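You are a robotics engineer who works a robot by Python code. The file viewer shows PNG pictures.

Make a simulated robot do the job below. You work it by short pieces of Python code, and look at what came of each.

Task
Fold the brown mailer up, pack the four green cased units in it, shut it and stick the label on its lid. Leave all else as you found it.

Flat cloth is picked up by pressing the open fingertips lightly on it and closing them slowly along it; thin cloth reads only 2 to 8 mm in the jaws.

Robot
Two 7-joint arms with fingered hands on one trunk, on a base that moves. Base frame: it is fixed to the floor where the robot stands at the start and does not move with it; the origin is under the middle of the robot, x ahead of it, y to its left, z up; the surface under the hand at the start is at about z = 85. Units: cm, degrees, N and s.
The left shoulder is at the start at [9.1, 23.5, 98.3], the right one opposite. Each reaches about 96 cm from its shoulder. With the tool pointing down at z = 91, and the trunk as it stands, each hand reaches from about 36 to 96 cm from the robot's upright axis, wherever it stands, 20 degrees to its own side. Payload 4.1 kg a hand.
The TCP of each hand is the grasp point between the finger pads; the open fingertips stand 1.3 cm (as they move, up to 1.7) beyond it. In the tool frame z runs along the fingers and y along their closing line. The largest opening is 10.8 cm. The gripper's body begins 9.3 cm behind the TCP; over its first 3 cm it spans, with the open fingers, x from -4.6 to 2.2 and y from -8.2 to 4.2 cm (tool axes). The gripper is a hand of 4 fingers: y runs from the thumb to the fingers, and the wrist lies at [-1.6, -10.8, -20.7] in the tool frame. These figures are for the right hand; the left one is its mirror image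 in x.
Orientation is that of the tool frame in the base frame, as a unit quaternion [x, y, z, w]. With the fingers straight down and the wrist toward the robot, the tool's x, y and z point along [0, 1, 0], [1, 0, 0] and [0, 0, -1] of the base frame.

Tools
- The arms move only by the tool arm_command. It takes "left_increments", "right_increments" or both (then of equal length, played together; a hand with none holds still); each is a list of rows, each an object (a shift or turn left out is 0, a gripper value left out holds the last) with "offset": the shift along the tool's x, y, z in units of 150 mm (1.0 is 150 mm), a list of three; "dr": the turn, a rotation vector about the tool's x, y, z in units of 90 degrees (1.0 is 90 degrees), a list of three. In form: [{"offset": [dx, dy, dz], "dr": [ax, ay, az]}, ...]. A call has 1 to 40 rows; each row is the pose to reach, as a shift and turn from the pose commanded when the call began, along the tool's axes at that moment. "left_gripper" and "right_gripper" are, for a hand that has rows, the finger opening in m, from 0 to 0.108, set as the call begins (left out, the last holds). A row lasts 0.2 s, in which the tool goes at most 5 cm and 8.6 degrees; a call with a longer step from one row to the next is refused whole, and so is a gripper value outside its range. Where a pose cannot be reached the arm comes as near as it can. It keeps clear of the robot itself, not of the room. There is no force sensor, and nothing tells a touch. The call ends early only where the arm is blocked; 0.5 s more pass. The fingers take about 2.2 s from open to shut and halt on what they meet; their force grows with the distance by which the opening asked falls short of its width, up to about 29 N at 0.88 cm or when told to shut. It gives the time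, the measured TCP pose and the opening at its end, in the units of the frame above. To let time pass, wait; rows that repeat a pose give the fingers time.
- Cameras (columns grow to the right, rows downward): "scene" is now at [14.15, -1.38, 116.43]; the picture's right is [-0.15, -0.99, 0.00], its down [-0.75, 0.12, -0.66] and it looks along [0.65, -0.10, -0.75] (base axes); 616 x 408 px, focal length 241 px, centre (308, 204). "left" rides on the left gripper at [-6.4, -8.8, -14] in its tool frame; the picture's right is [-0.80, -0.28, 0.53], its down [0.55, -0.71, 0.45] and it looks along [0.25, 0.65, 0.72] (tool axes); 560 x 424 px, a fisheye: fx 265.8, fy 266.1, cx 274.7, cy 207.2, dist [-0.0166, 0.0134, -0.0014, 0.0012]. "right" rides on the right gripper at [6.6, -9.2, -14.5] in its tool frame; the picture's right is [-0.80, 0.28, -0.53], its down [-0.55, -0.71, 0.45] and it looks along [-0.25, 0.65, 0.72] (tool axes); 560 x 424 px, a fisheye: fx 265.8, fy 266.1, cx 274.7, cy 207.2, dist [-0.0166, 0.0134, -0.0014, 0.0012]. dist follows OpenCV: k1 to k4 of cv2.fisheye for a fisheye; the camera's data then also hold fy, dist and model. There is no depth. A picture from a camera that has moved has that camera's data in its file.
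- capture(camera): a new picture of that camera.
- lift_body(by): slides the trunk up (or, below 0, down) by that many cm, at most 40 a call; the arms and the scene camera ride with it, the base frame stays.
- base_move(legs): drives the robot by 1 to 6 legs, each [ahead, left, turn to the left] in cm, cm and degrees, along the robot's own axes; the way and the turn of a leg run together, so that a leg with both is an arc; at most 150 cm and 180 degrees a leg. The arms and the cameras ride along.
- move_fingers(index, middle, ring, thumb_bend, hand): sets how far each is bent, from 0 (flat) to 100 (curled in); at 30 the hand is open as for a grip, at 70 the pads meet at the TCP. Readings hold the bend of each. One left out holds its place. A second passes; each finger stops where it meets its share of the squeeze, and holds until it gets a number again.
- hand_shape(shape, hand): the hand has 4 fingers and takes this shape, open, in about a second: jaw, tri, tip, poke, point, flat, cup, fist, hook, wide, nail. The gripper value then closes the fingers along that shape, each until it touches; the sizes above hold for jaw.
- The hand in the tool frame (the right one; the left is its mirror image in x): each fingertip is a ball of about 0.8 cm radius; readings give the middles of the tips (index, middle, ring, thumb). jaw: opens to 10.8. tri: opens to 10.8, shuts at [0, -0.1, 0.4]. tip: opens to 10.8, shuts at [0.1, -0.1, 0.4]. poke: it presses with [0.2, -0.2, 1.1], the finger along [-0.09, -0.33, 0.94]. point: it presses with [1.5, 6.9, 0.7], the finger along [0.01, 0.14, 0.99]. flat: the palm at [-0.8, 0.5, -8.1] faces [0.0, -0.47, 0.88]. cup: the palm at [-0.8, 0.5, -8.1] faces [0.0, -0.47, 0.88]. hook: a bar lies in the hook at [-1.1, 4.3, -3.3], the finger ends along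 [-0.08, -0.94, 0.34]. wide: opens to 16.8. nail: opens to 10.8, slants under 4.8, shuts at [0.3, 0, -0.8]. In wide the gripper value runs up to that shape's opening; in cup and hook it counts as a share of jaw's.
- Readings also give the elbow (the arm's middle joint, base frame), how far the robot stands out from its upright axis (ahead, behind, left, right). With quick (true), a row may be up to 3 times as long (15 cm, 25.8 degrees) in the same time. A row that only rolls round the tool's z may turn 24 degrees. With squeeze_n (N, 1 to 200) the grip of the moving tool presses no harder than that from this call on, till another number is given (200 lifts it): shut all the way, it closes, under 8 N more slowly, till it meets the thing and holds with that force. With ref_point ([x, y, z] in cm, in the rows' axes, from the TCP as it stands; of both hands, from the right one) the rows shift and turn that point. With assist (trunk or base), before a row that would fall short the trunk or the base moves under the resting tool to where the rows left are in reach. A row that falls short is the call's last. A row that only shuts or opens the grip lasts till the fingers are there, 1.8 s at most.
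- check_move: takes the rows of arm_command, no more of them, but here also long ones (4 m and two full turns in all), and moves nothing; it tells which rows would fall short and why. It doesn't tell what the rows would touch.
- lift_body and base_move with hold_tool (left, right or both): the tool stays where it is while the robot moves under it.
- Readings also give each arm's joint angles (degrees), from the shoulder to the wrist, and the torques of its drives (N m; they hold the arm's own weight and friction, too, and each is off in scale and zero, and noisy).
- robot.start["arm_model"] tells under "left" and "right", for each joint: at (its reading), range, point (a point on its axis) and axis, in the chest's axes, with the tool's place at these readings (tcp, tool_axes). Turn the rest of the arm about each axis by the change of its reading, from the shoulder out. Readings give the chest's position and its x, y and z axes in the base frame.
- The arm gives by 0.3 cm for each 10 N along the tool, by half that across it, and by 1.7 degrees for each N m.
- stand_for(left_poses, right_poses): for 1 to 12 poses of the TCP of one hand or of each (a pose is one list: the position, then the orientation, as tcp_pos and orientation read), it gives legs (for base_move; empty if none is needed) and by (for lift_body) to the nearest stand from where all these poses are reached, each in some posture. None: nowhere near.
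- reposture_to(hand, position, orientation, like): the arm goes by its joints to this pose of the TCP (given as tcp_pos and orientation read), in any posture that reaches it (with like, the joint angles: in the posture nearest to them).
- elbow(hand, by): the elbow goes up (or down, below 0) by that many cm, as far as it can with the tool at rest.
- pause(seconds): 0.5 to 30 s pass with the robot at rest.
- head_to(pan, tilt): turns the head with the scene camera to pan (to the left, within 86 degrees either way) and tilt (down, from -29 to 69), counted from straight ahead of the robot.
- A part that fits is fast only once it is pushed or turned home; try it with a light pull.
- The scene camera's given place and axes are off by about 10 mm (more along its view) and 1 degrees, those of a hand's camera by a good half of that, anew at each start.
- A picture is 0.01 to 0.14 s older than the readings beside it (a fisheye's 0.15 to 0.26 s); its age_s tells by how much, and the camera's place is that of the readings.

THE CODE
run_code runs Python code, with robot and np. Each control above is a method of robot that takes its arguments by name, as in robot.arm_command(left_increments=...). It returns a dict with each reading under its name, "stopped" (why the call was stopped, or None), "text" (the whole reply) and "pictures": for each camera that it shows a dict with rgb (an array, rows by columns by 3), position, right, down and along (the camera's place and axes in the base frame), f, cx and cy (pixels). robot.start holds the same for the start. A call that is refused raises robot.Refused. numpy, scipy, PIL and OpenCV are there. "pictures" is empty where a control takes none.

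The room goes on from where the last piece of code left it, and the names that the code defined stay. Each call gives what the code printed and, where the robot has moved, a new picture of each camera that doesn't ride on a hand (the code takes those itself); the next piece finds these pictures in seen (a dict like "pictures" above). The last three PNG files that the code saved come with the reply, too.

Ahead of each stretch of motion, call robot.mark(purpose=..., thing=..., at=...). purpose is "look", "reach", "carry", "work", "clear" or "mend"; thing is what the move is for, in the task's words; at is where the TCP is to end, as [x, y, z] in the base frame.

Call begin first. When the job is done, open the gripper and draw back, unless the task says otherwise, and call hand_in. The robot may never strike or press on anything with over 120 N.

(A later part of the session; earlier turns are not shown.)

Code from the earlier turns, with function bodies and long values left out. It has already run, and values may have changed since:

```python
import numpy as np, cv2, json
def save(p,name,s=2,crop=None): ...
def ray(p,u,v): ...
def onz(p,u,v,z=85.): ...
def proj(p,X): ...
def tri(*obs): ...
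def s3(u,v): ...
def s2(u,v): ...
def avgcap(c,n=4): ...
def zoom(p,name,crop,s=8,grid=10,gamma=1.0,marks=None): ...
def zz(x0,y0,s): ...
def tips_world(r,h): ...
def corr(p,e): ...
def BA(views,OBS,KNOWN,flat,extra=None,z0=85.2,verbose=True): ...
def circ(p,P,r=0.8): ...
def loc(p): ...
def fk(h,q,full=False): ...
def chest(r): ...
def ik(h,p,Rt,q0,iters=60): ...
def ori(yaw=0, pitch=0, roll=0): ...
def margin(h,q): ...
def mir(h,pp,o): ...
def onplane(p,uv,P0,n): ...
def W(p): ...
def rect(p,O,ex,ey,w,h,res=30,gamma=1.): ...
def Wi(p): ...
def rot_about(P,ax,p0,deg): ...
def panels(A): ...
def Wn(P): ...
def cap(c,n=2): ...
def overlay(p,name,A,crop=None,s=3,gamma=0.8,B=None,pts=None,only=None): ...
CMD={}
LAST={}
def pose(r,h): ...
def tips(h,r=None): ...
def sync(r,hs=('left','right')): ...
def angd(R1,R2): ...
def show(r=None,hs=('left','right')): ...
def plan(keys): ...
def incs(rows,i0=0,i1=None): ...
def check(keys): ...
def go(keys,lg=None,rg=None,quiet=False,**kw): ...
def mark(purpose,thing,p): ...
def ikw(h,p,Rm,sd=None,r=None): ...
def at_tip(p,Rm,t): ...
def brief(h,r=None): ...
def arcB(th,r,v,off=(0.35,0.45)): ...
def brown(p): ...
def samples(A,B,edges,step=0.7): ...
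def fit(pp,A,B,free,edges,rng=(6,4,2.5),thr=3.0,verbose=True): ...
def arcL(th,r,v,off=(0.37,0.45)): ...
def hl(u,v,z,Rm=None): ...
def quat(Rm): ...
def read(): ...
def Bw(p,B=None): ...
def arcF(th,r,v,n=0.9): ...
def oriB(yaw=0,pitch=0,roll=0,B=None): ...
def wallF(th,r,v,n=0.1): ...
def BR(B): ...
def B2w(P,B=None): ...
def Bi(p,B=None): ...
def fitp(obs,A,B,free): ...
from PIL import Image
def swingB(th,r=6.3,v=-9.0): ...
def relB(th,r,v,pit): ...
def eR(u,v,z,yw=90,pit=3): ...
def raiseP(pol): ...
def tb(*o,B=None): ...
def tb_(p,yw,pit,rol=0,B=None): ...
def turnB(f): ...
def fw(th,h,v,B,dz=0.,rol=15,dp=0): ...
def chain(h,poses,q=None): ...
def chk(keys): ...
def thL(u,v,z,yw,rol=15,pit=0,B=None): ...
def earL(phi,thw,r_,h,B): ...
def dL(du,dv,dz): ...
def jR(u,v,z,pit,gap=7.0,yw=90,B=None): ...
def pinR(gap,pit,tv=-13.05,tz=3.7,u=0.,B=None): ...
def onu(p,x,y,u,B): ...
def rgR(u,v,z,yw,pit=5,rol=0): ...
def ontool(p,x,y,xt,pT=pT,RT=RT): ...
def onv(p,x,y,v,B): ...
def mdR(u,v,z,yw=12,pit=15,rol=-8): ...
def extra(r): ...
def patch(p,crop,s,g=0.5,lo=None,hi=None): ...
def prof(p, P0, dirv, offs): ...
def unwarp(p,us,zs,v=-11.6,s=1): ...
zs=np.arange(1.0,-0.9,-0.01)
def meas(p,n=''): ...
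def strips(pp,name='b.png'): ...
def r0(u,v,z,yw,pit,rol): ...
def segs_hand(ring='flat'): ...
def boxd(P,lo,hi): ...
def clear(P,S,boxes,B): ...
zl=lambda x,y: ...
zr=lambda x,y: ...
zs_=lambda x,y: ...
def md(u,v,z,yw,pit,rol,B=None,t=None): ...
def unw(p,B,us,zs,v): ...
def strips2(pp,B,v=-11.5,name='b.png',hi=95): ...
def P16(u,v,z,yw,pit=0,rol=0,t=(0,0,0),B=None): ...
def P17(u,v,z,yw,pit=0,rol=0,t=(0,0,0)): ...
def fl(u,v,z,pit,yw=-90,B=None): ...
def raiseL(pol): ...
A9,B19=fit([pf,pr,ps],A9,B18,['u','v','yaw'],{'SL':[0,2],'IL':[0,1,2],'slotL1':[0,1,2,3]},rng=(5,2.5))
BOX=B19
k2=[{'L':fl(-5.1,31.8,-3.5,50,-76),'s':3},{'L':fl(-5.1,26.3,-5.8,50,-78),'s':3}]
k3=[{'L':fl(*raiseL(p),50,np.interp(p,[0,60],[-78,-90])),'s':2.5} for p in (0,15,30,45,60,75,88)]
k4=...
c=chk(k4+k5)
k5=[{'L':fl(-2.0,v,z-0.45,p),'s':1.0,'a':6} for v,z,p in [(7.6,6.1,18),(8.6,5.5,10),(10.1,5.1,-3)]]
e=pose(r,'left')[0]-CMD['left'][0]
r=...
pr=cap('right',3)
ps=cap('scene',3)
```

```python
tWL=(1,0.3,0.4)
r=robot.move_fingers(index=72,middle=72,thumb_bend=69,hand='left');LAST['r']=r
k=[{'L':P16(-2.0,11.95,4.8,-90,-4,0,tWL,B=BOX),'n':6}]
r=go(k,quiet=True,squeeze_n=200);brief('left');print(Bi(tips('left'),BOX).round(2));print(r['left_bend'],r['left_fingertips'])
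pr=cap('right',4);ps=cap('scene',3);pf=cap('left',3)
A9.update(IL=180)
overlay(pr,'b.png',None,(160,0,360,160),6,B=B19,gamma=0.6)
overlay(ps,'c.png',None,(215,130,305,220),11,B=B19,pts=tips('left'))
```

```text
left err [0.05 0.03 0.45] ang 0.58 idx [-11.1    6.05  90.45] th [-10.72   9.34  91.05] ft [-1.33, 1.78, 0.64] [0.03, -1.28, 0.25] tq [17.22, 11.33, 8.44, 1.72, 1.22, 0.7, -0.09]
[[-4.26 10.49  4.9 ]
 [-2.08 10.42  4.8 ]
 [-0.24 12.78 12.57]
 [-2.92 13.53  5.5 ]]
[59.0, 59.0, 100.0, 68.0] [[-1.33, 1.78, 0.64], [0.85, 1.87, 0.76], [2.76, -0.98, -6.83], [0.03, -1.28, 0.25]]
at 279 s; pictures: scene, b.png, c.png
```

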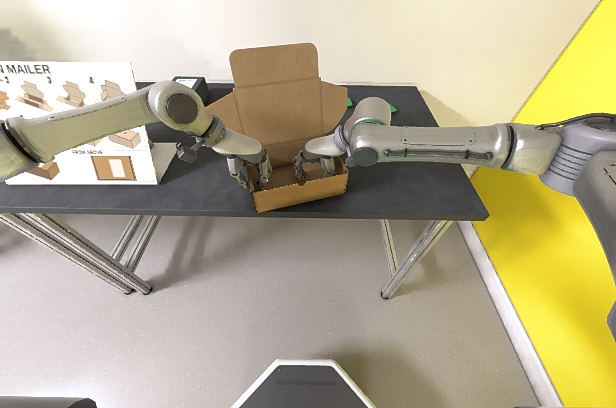

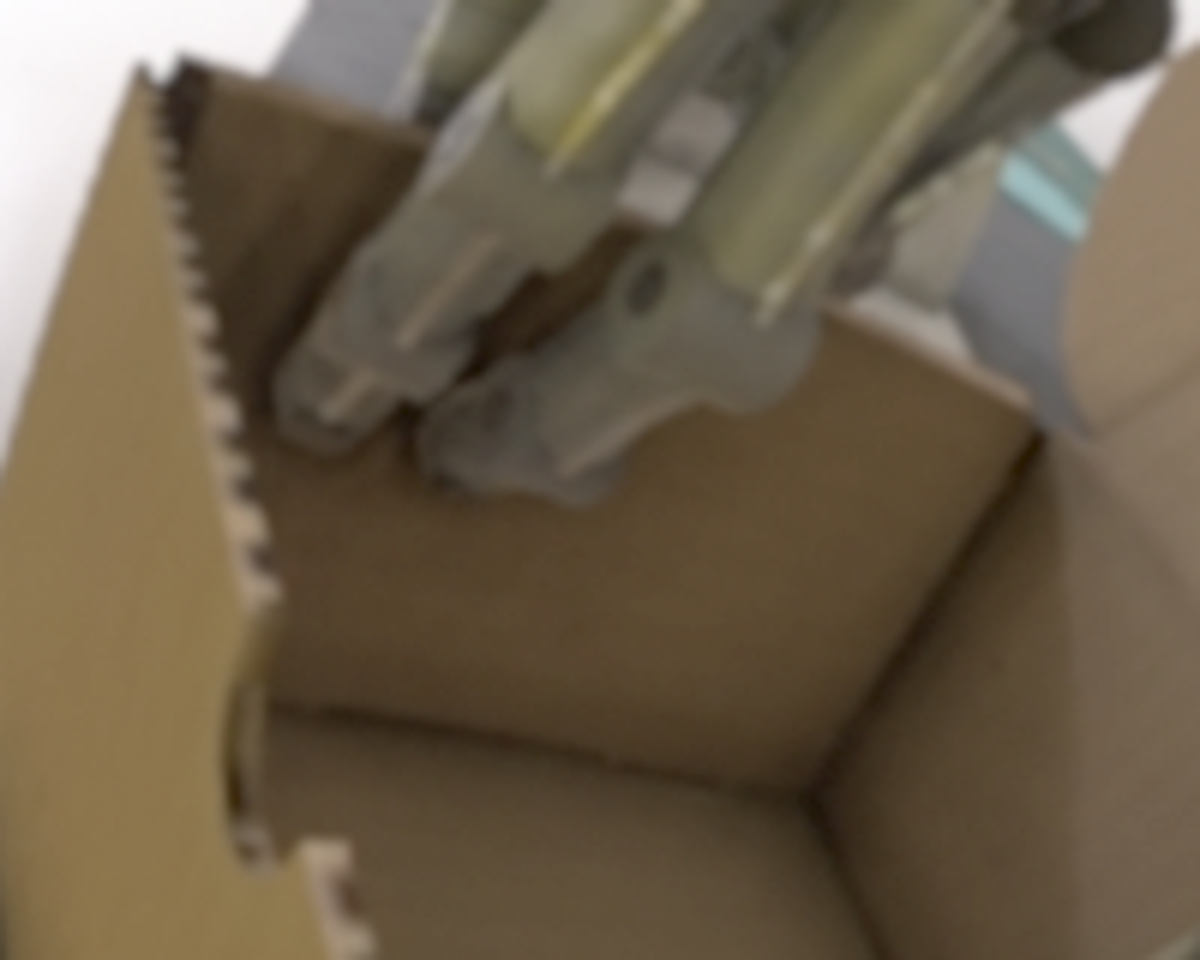

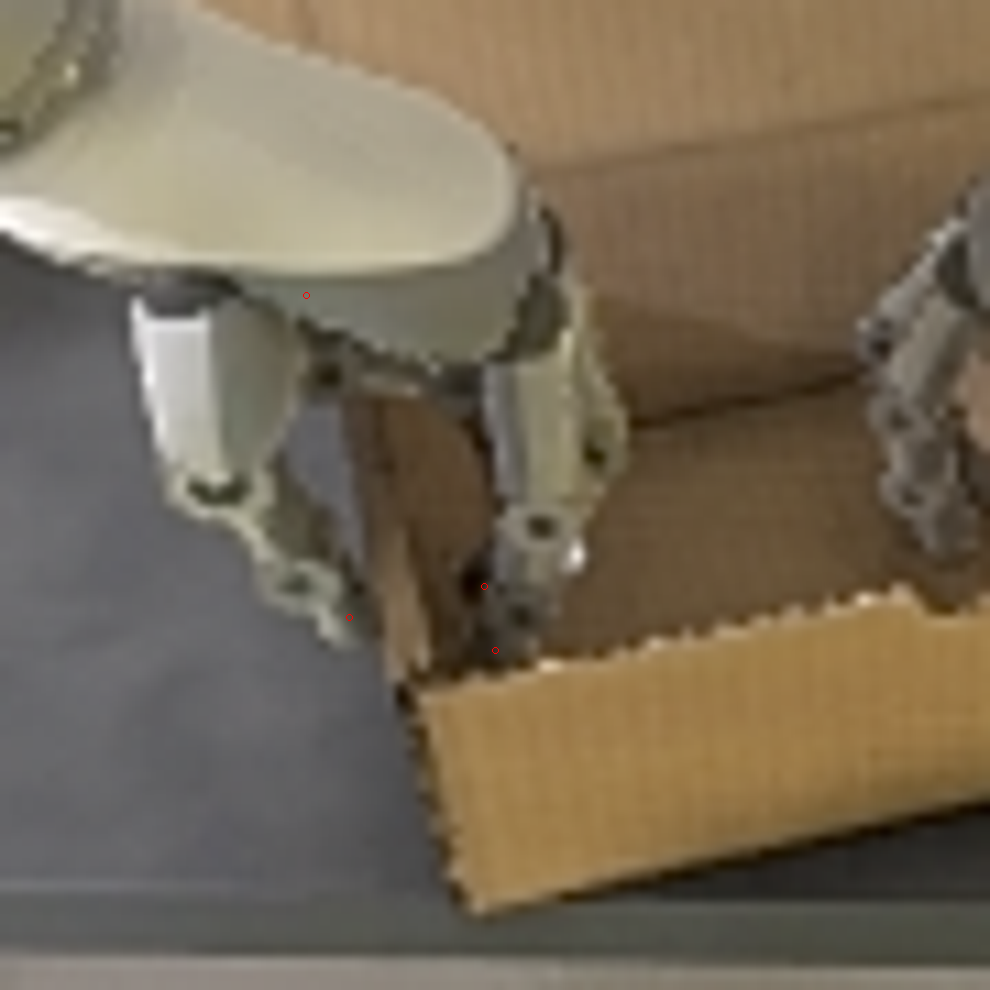

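```python
r=robot.move_fingers(index=74,middle=74,thumb_bend=71,hand='left');LAST['r']=r
brief('left');print(Bi(tips('left'),BOX).round(2));print(r['left_bend'],r['left_fingertips'])
pr=cap('right',4);ps=cap('scene',3)
overlay(pr,'b.png',None,(160,0,360,160),6,B=B19,gamma=0.6)
overlay(ps,'c.png',None,(215,130,305,220),11,B=B19,pts=tips('left'))
```

```text
left err [-0.07  0.1   0.51] ang 0.31 idx [-10.97   6.24  90.49] th [-10.97   9.2   90.88] ft [-1.04, 1.75, 0.67] [-0.16, -1.1, 0.47] tq [17.25, 11.32, 8.12, 0.74, 0.96, 0.28, -0.04]
[[-4.07 10.64  4.94]
 [-2.12 10.75  4.97]
 [-0.29 12.88 12.61]
 [-3.2  13.47  5.33]]
[61.0, 61.0, 100.0, 70.0] [[-1.04, 1.75, 0.67], [0.91, 1.64, 0.65], [2.76, -0.98, -6.83], [-0.16, -1.1, 0.47]]
at 280 s; pictures: scene, b.png, c.png
```

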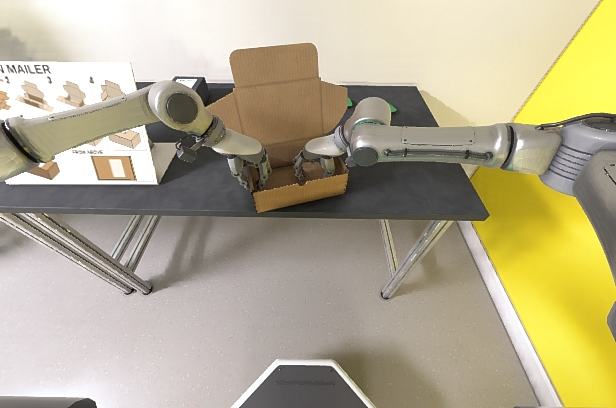

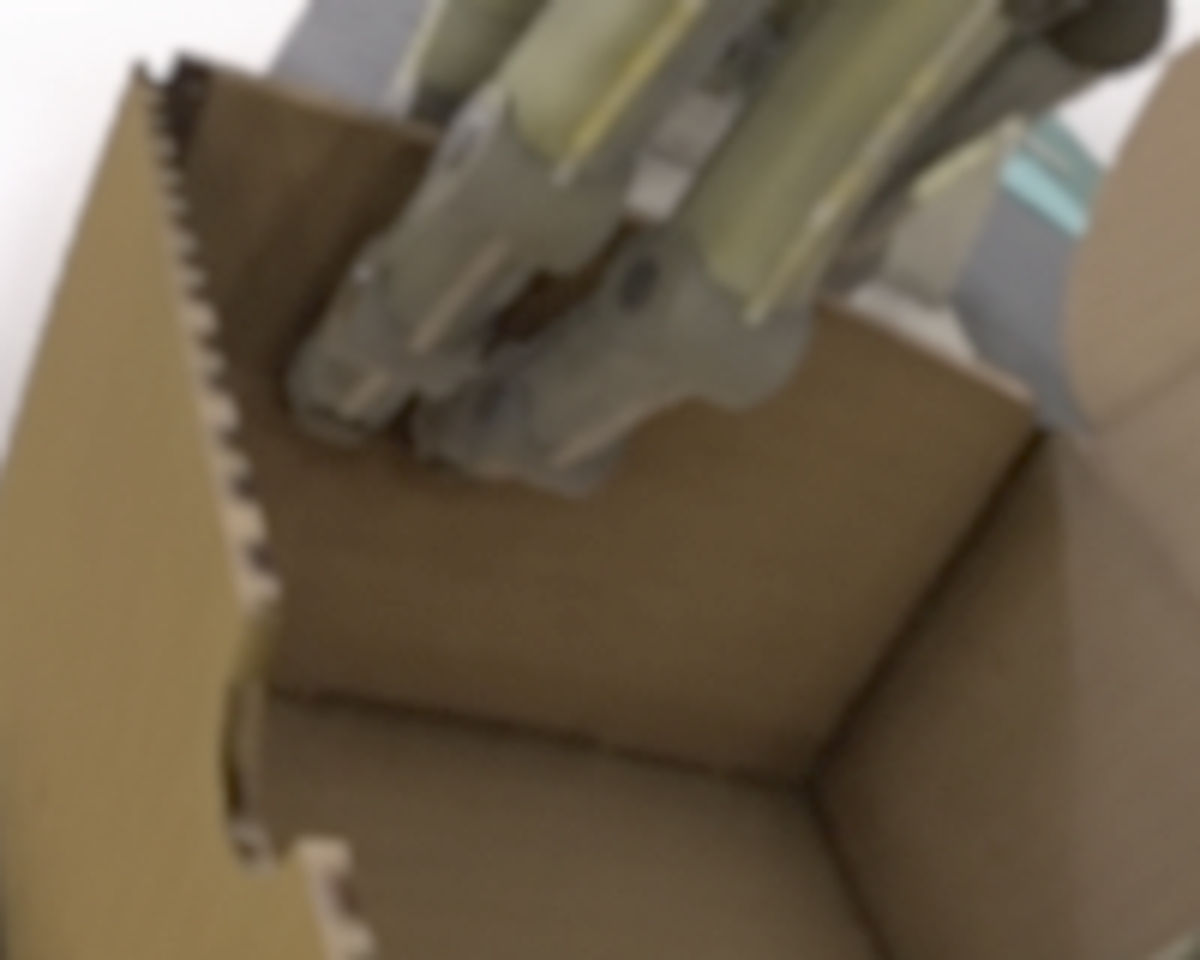

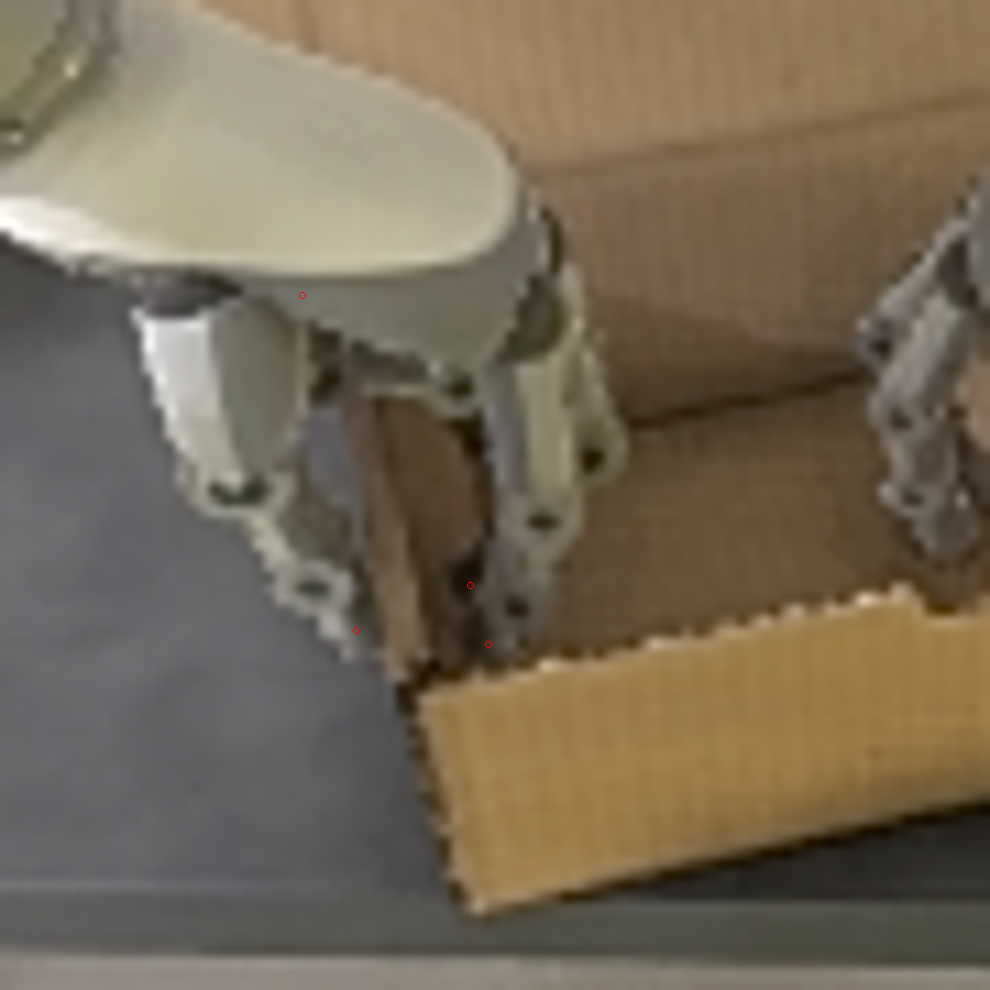

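```python
k=[{'L':P16(-2.0,11.7,4.4,-90,-4,0,tWL,B=BOX),'s':0.2},{'L':P16(-2.0,11.7,3.6,-90,-4,0,tWL,B=BOX),'s':0.25}]
r=go(k,quiet=True);brief('left');print(Bi(tips('left'),BOX).round(2));print(r['left_bend'],r['left_fingertips'])
pj=cap('right',6);ps=cap('scene',3)
overlay(pj,'b.png',None,(160,0,360,160),6,B=B19,gamma=0.6)
def strips3(pp,B,v=11.55,name='c.png',lo=20,hi=85):
    rows_=[]
    for p in pp:
        a=unw(p,B,np.arange(-4,7.8,0.01),zs,v);a=np.clip((a-lo)/(hi-lo),0,1)**0.8*255
        a[100,::10]=255;a[-2:]=255;rows_.append(a)
    Image.fromarray(np.vstack(rows_).astype(np.uint8)).save(name)
strips3([pr,pj],B19)
```

```text
left err [-0.14  0.06  1.4 ] ang 0.63 idx [-11.03   6.3   90.37] th [-10.86   9.16  90.55] ft [-1.01, 1.39, 0.51] [0.01, -1.3, 0.5] tq [9.23, 7.79, 1.53, 0.06, -1.28, 0.81, -0.23]
[[-4.11 10.71  4.82]
 [-2.27 10.62  4.74]
 [-0.4  12.63 12.32]
 [-3.11 13.4   5.  ]]
[64.0, 64.0, 100.0, 70.0] [[-1.01, 1.39, 0.51], [0.83, 1.49, 0.59], [2.76, -0.98, -6.83], [0.01, -1.3, 0.5]]
at 282 s; pictures: scene, b.png, c.png
```

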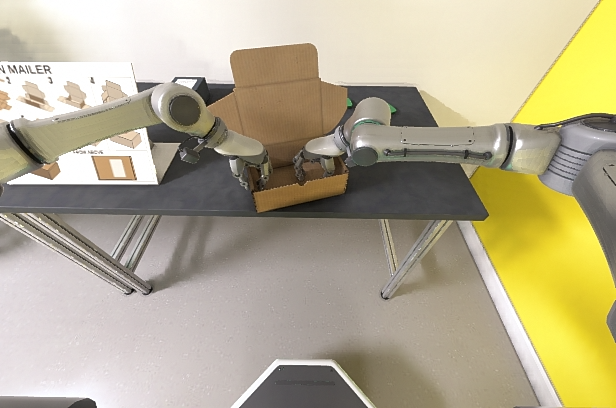

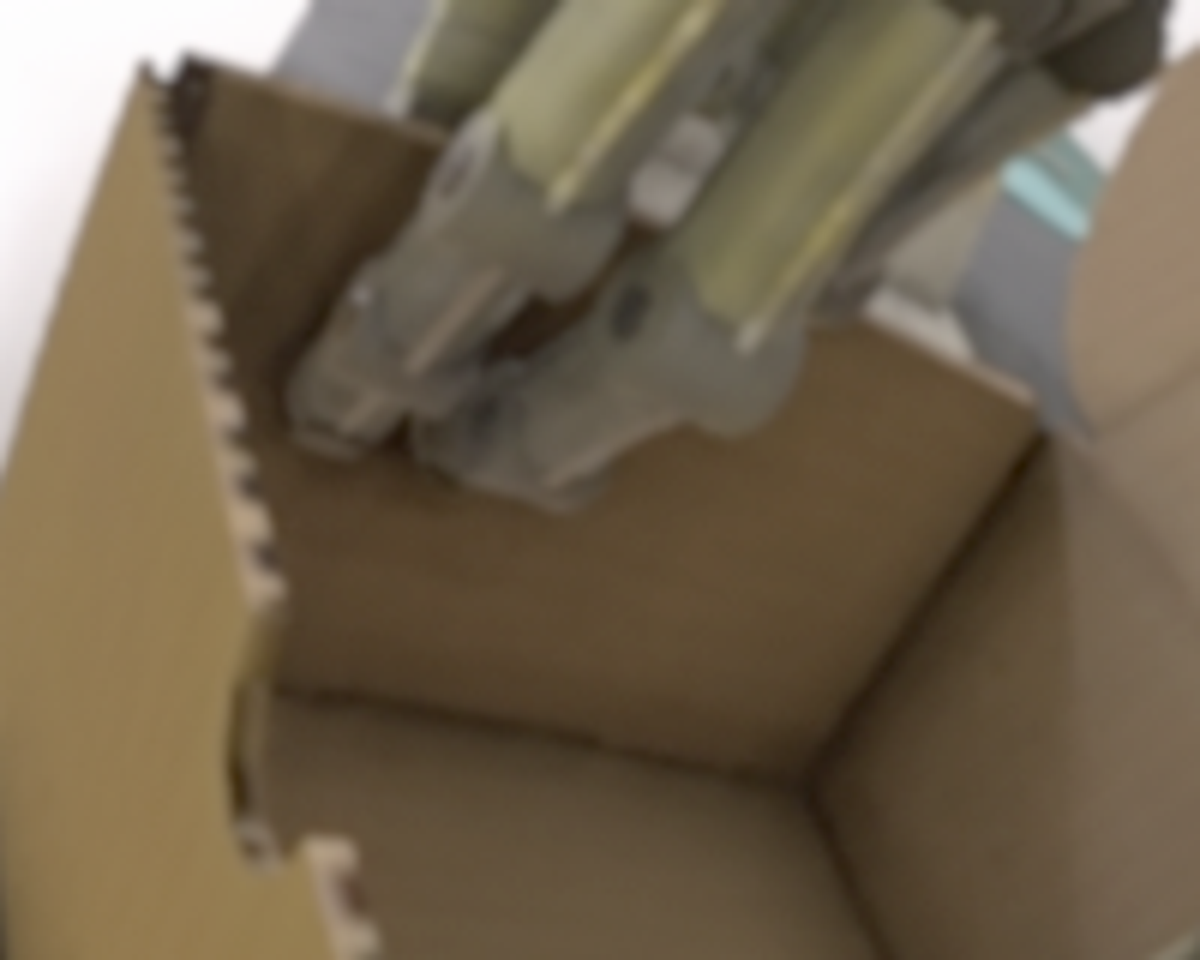

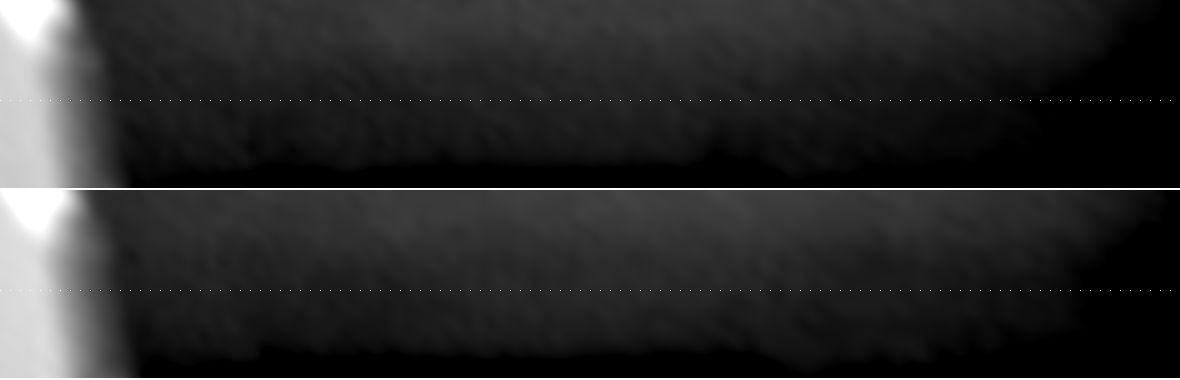

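```python
tK=(2.8,0.7,-3.2)
P0=P16(-2.0,11.7,4.5,-90,-4,0,tWL,B=BOX);K0=Bi(P0[0]+P0[1]@np.array(tK),BOX);print(K0)
def kn(dz,rol=16,dv=0,du=-0.6): return P16(K0[0]+du,K0[1]+dv,K0[2]+dz,-90,-4,rol,tK,B=BOX)
k=[{'L':P0,'s':0.5},{'L':kn(0.1),'a':4}]
print(chk(k))
r=go(k,quiet=True);brief('left');print(Bi(tips('left'),BOX).round(2));print(r['left_bend'],r['left_fingertips'])
r=robot.move_fingers(thumb_bend=80,hand='left');LAST['r']=r
brief('left');print(Bi(tips('left'),BOX).round(2));print(r['left_bend'],r['left_fingertips'])
pk=cap('right',6);ps=cap('scene',3)
overlay(pk,'b.png',None,(160,0,360,160),6,B=B19,gamma=0.6)
zs=np.arange(0.8,-1.3,-0.01)
strips3([pj,pk],B19,lo=8,hi=45)
```

```text
[-0.2  11.05  8.06]
OK
left err [-0.31 -0.11  0.99] ang 0.31 idx [-10.57   6.45  90.11] th [-10.64   9.41  90.69] ft [-0.86, 1.33, 0.5] [0.02, -1.55, 0.34] tq [14.6, 11.38, 6.18, -2.13, -1.17, 0.52, -0.39]
[[-3.63 10.72  4.56]
 [-1.92 10.71  4.88]
 [-2.15 12.5  12.73]
 [-2.83 13.57  5.14]]
[65.0, 65.0, 100.0, 68.0] [[-0.86, 1.33, 0.5], [0.87, 1.32, 0.66], [2.76, -0.98, -6.83], [0.02, -1.55, 0.34]]
left err [-0.17  0.01  0.89] ang 0.40 idx [-10.5    6.37  90.01] th [-10.4    9.18  90.62] ft [-0.98, 1.5, 0.46] [0.02, -1.19, 0.28] tq [14.51, 8.98, 5.59, -1.2, -0.82, 0.03, -0.23]
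[[-3.58 10.62  4.46]
 [-1.71 10.64  4.85]
 [-1.99 12.59 12.63]
 [-2.67 13.28  5.07]]
[63.0, 63.0, 100.0, 68.0] [[-0.98, 1.5, 0.46], [0.93, 1.46, 0.6], [2.76, -0.98, -6.83], [0.02, -1.19, 0.28]]
at 284 s; pictures: scene, b.png, c.png
```

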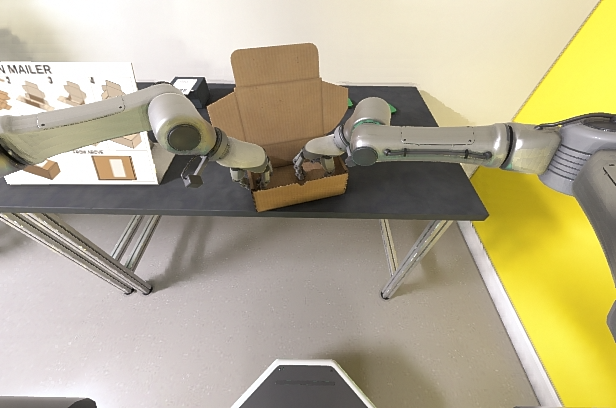

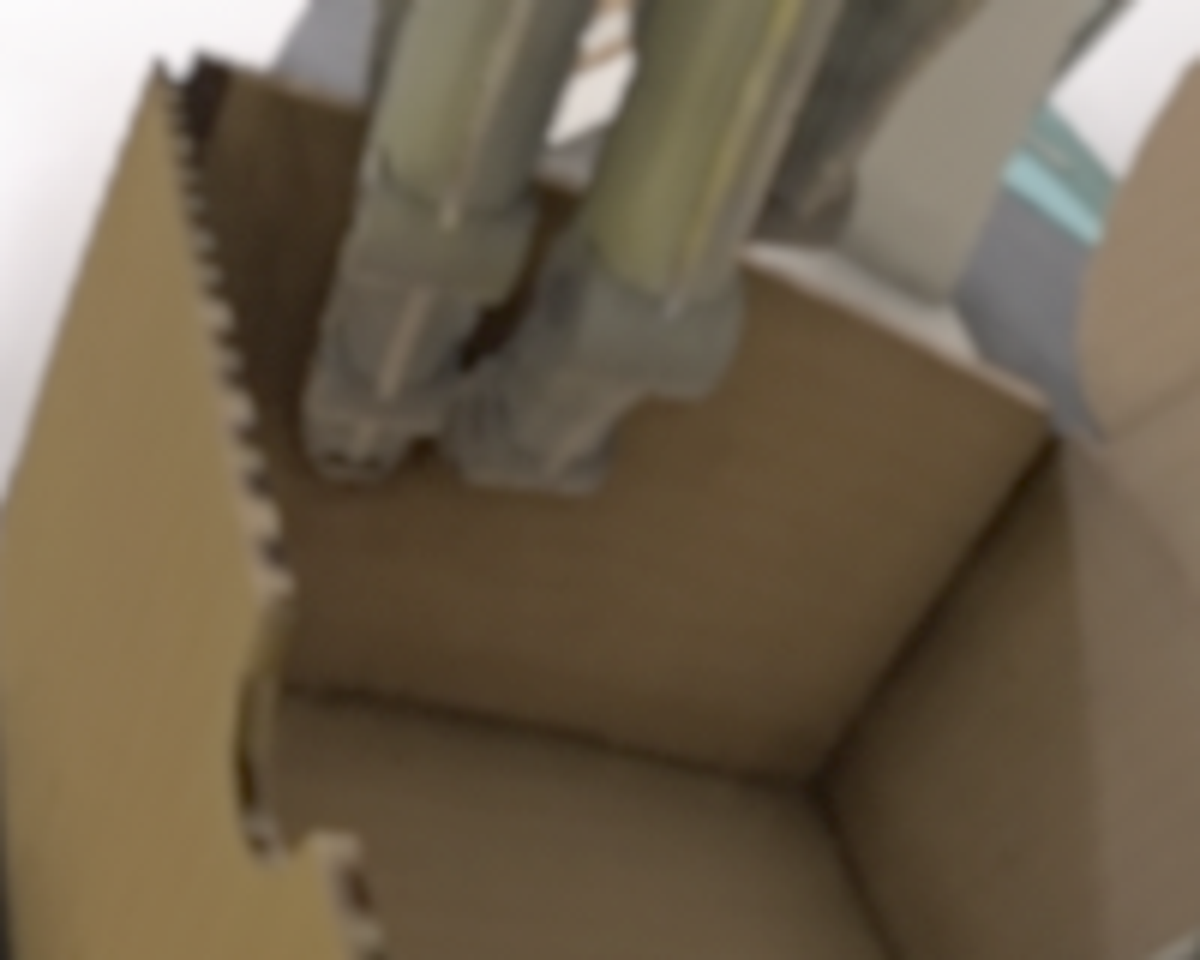

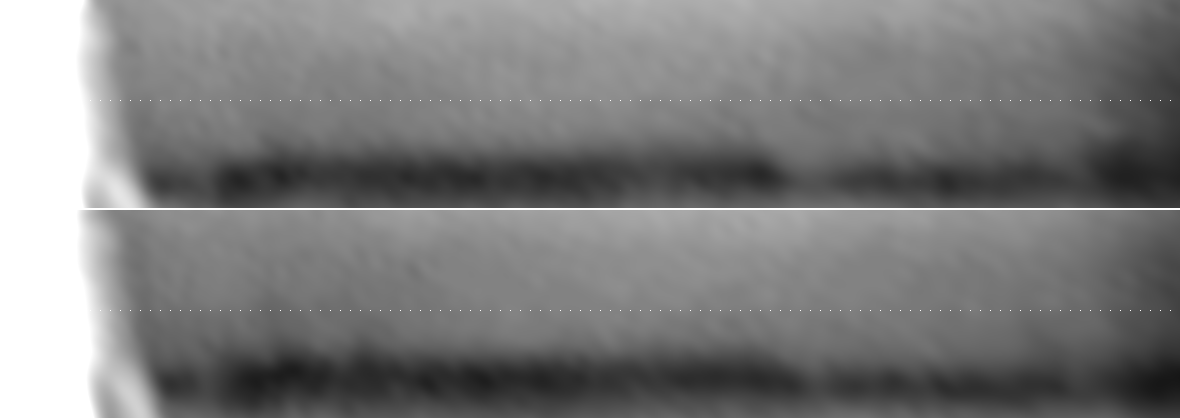

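```python
k=[{'L':kn(1.0,dv=0.15),'s':0.3},{'L':kn(1.0,dv=0.15),'n':3}]
r=go(k,quiet=True);brief('left');brief('right');print(Bi(tips('left'),BOX).round(2));print(r['left_bend'],r['left_fingertips'])
pm=cap('right',6);ps=cap('scene',3);pf=cap('left',3)
overlay(pm,'b.png',None,(160,0,360,160),6,B=B19,gamma=0.6)
strips3([pk,pm],B19,lo=8,hi=45)
overlay(pf,'a.png',None,(200,120,460,400),4,gamma=0.7)
```

```text
left err [-0.24 -0.03  0.22] ang 0.31 idx [-10.57   6.43  90.08] th [-10.61   9.15  90.79] ft [-0.99, 1.57, 0.61] [-0.11, -1.09, 0.3] tq [20.02, 10.66, 10.99, 1.31, 0.73, -0.56, -0.07]
right err [0.08 0.16 0.66] ang 0.16 idx [-2.67 -3.91 86.15] th [-4.07 -9.59 86.39] ft [0.83, 3.76, 0.44] [-0.07, -2.01, 0.0] tq [16.66, 6.46, 5.73, -0.57, -0.31, -0.32, -0.25]
[[-3.63 10.7   4.53]
 [-1.76 10.74  4.95]
 [-2.06 12.71 12.86]
 [-2.87 13.32  5.24]]
[62.0, 62.0, 100.0, 68.0] [[-0.99, 1.57, 0.61], [0.93, 1.5, 0.72], [2.76, -0.98, -6.83], [-0.11, -1.09, 0.3]]
at 286 s; pictures: scene, b.png, c.png, a.png
```

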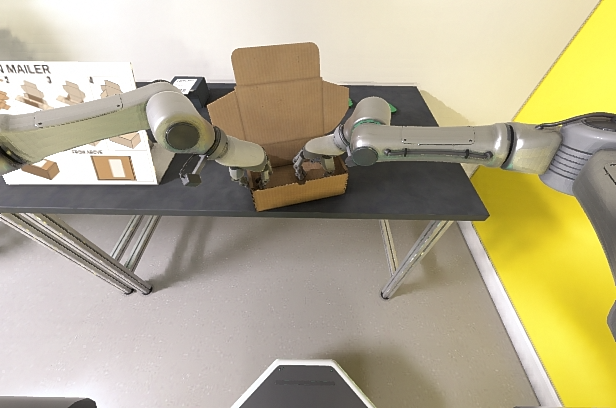

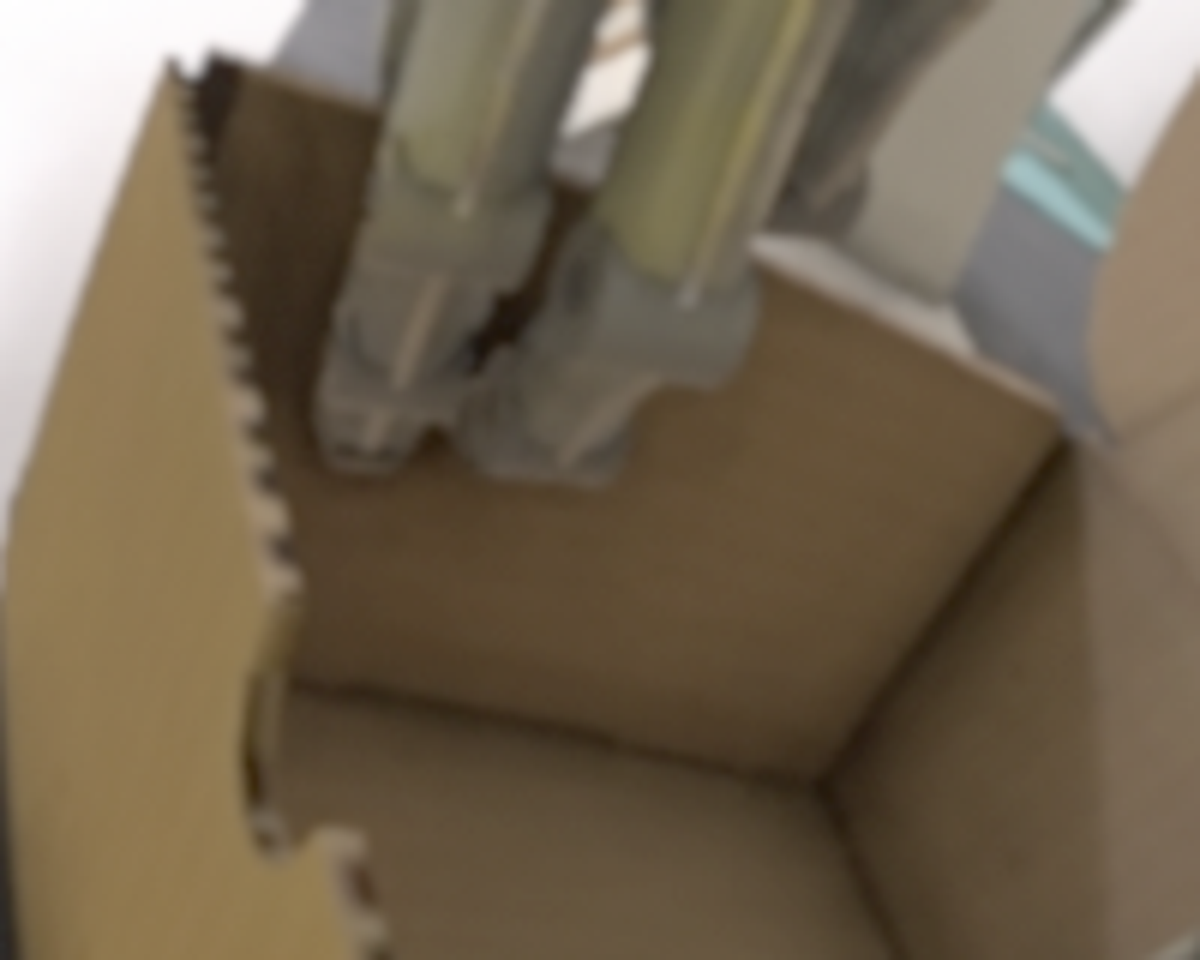

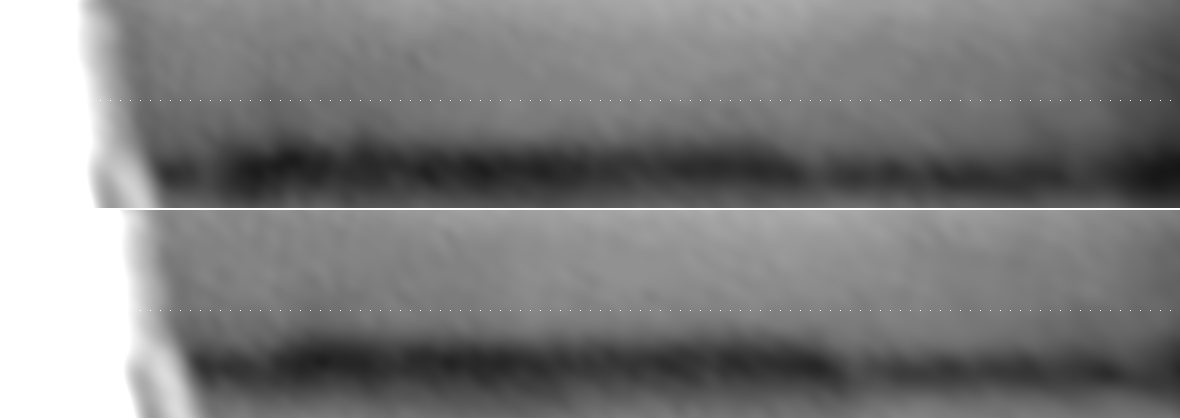

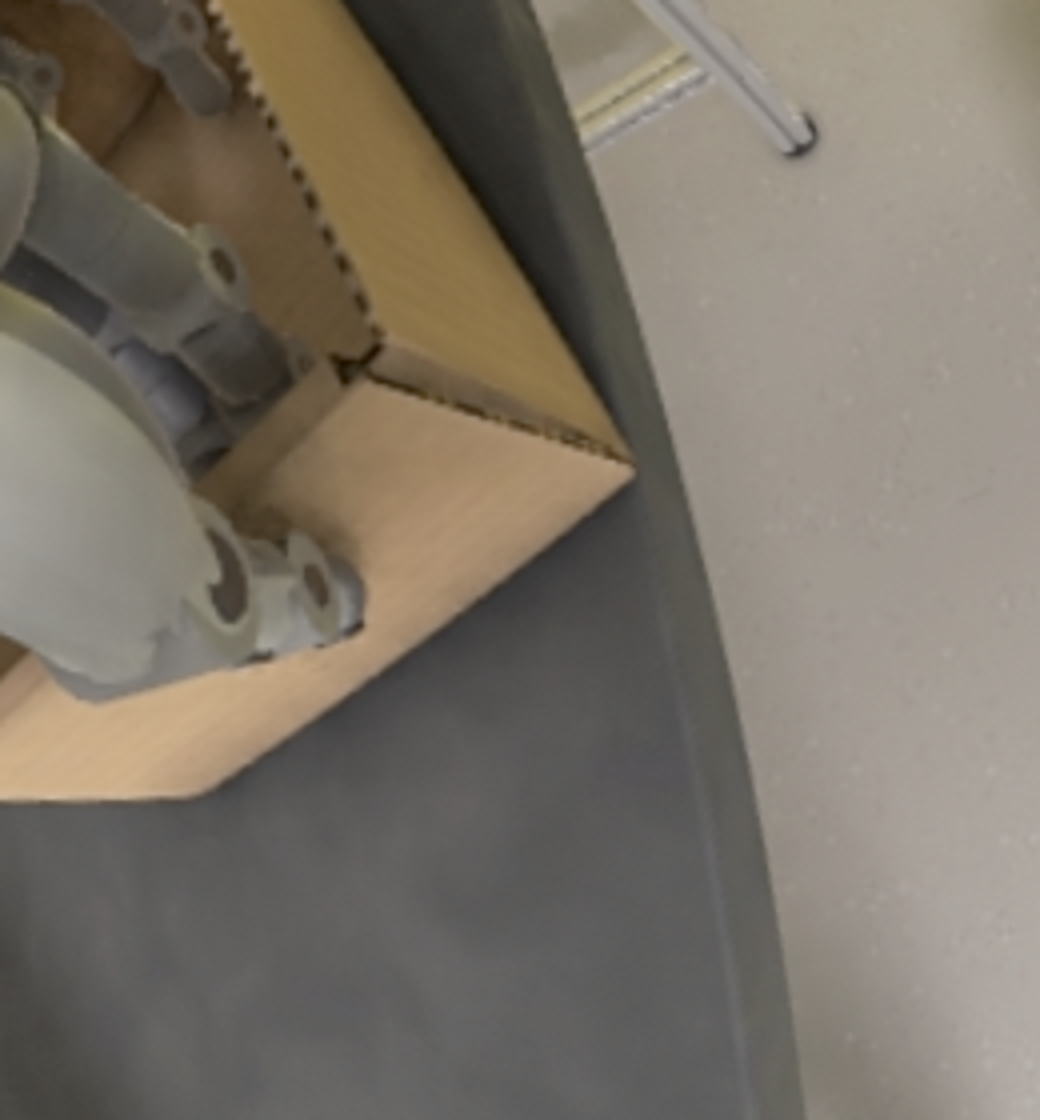

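```python
pf=cap('left',6);ps=cap('scene',6)
A10=dict(A9);A10.update(SL=90,IL=176,SR=90,IR=180)
zl=lambda x,y:(200+x/4-.5,120+y/4-.5);zr=lambda x,y:(160+x/6-.5,y/6-.5)
A10,B20=fit([pf,pm,ps],A10,B19,['u','v','yaw','lid'],{'SL':[3],'F':[3],'tuck':[0,6],'dR':[2,3,4],'SR':[0]},rng=(5,3))
overlay(pf,'a.png',A10,(180,60,400,340),4.5,gamma=0.7,B=B20,only=['SL','F','IL','eFL','base'])
overlay(pm,'b.png',A10,(150,0,360,160),6,B=B20,gamma=0.6)
overlay(ps,'c.png',A10,(225,130,365,225),9,B=B20)
```

```text
{'u': -3.71, 'v': -2.16, 'yaw': 16.18, 'lid': -13.25} n [101, 40, 91] med 0.28
at 286 s; pictures: a.png, b.png, c.png
```

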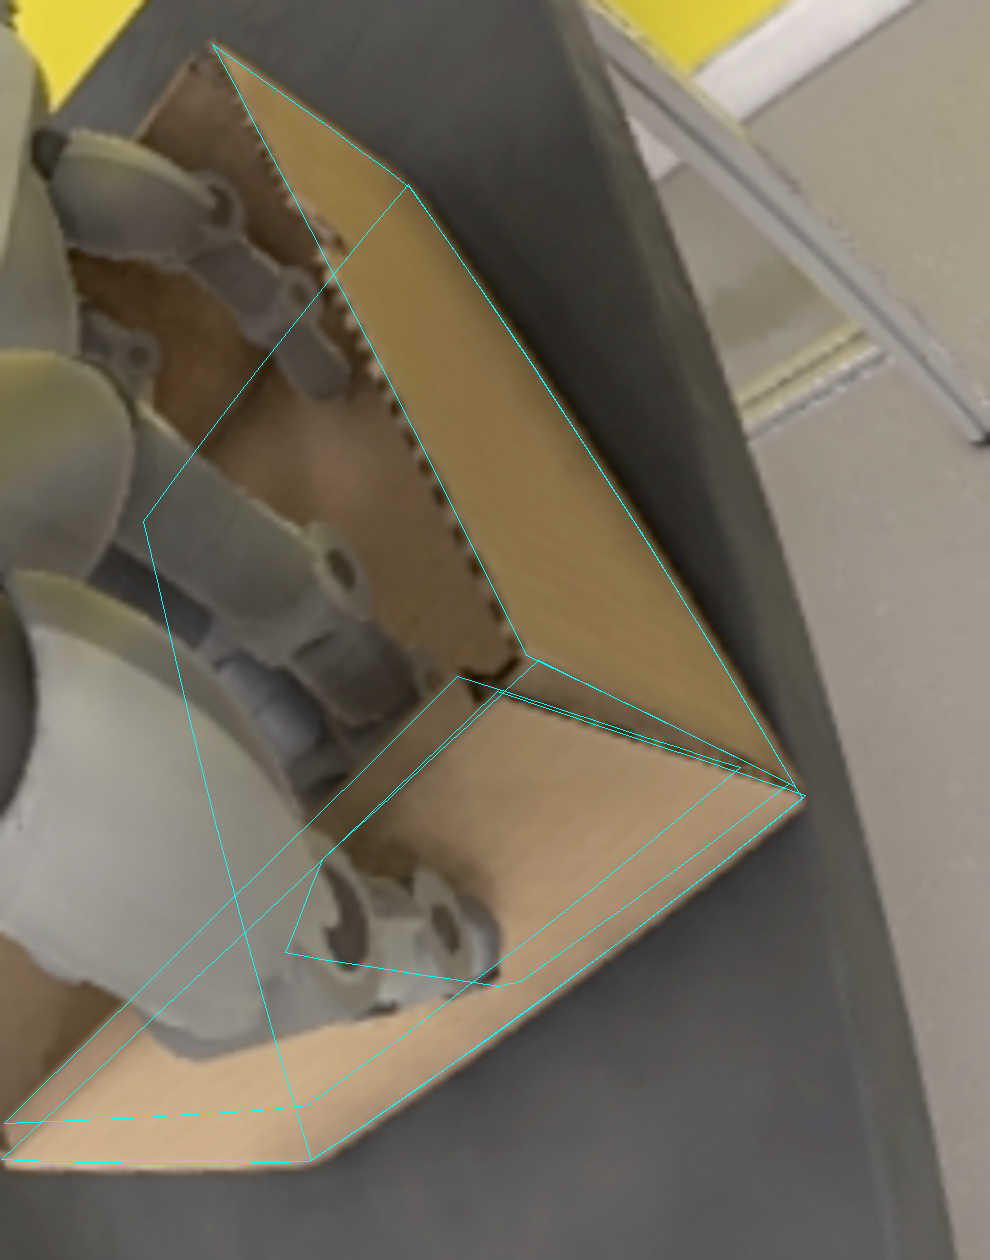

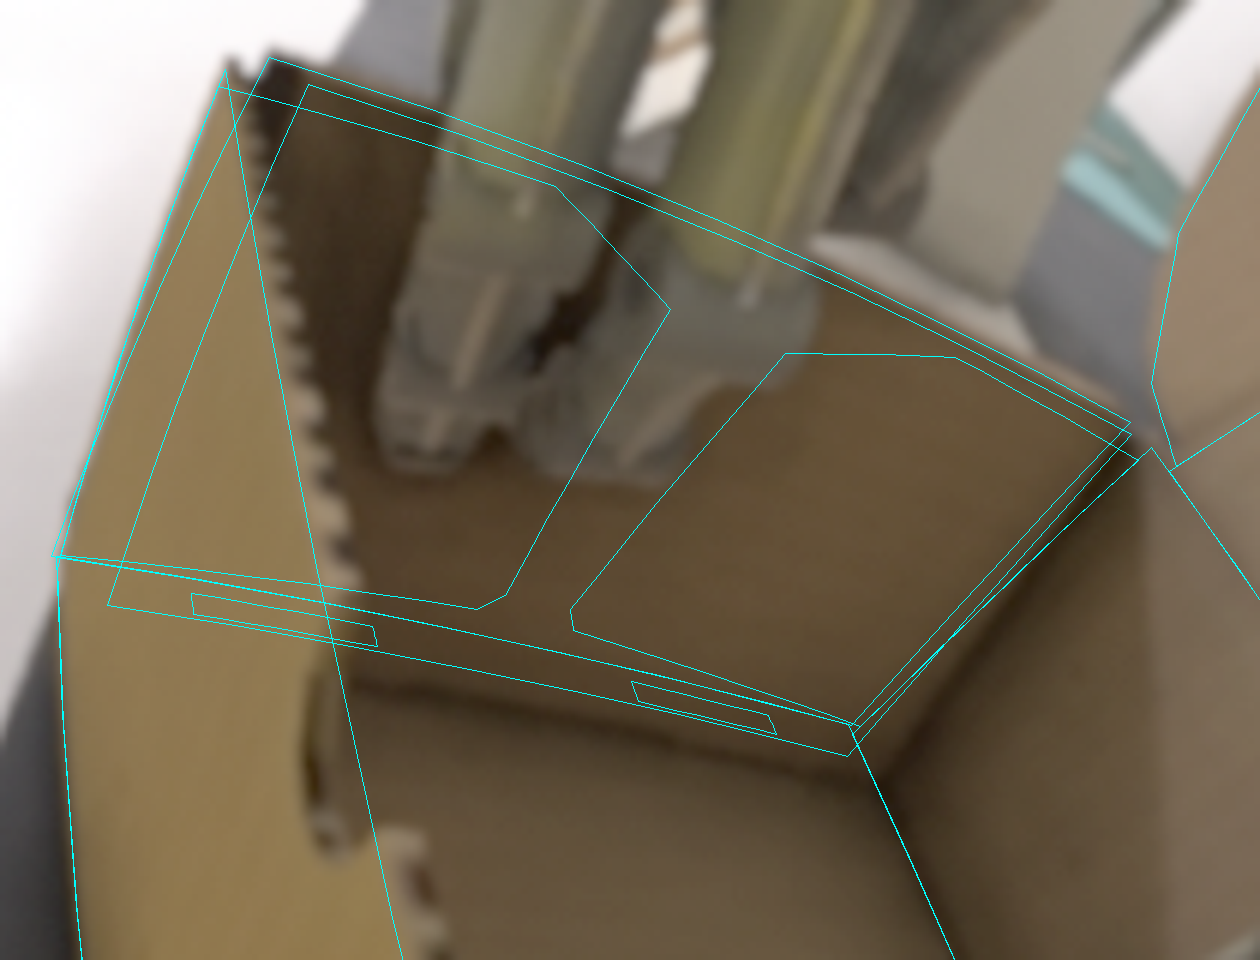

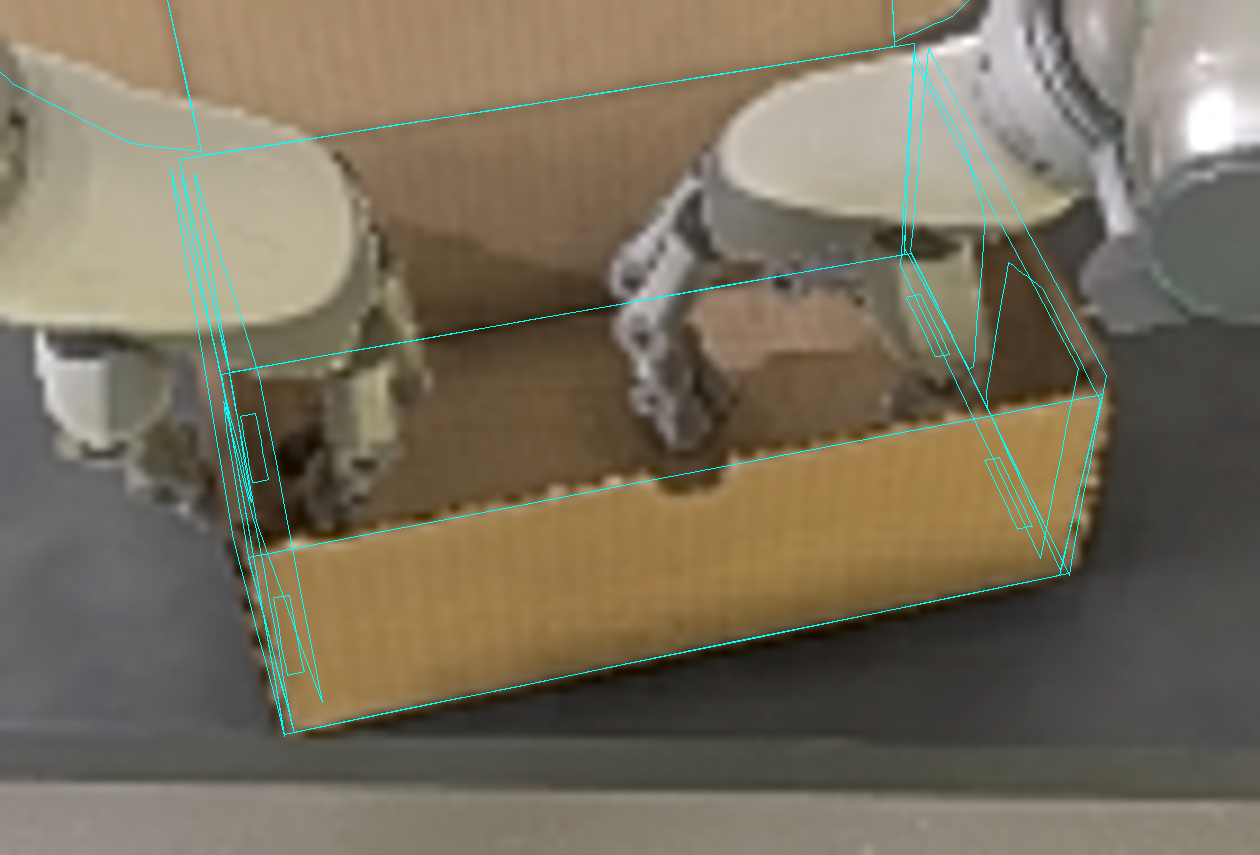

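```python
r=robot.move_fingers(thumb_bend=60,hand='left');LAST['r']=r
Rr=(CMD['right'][0]-[0,0,0.45],CMD['right'][1])
k=[{'L':kn(0.05,rol=22,dv=0.15,du=-0.4),'R':Rr,'s':0.35,'a':3},{'L':kn(0.15,rol=22,dv=0.7,du=-0.4),'s':0.3}]
r=go(k,quiet=True);brief('left');print(Bi(tips('left'),B20).round(2));print(r['left_bend'],r['left_fingertips'])
pn=cap('right',6)
r=robot.move_fingers(thumb_bend=80,hand='left');LAST['r']=r
brief('left');brief('right');print(Bi(tips('left'),B20).round(2));print(r['left_bend'],r['left_fingertips'])
po=cap('right',6)
overlay(po,'b.png',None,(160,0,360,160),6,B=B19,gamma=0.6)
strips3([pm,pn,po],B19,lo=8,hi=45)
```

```text
left err [-0.23 -0.31  0.61] ang 0.65 idx [-9.97  6.37 89.37] th [-10.26  10.74  90.33] ft [-1.05, 2.09, 0.57] [0.12, -2.23, 0.29] tq [14.9, 14.06, 7.16, -1.45, 0.1, 1.54, -0.24]
[[-3.64  9.94  3.82]
 [-1.86  9.92  4.34]
 [-2.9  12.51 12.28]
 [-2.7  14.21  4.78]]
[58.0, 58.0, 100.0, 59.0] [[-1.05, 2.09, 0.57], [0.79, 2.09, 0.76], [2.76, -0.98, -6.83], [0.12, -2.23, 0.29]]
left err [-0.17  0.19  0.7 ] ang 0.75 idx [-9.85  6.49 89.27] th [-10.05   9.44  90.35] ft [-1.16, 2.48, 0.71] [-0.21, -0.46, 0.12] tq [15.24, 9.31, 7.47, 0.11, 0.44, -0.13, -0.02]
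right err [-0.02  0.17  1.03] ang 1.05 idx [-2.76 -3.9  86.11] th [-4.2  -9.64 86.21] ft [0.83, 3.76, 0.44] [-0.07, -2.07, 0.07] tq [11.86, 4.15, 0.83, -1.28, 0.42, -1.52, -0.4]
[[-3.49 10.02  3.72]
 [-1.52 10.2   4.34]
 [-2.73 12.99 12.37]
 [-2.86 12.91  4.8 ]]
[55.0, 56.0, 100.0, 73.0] [[-1.16, 2.48, 0.71], [0.89, 2.29, 0.89], [2.76, -0.98, -6.83], [-0.21, -0.46, 0.12]]
at 289 s; pictures: scene, b.png, c.png
```

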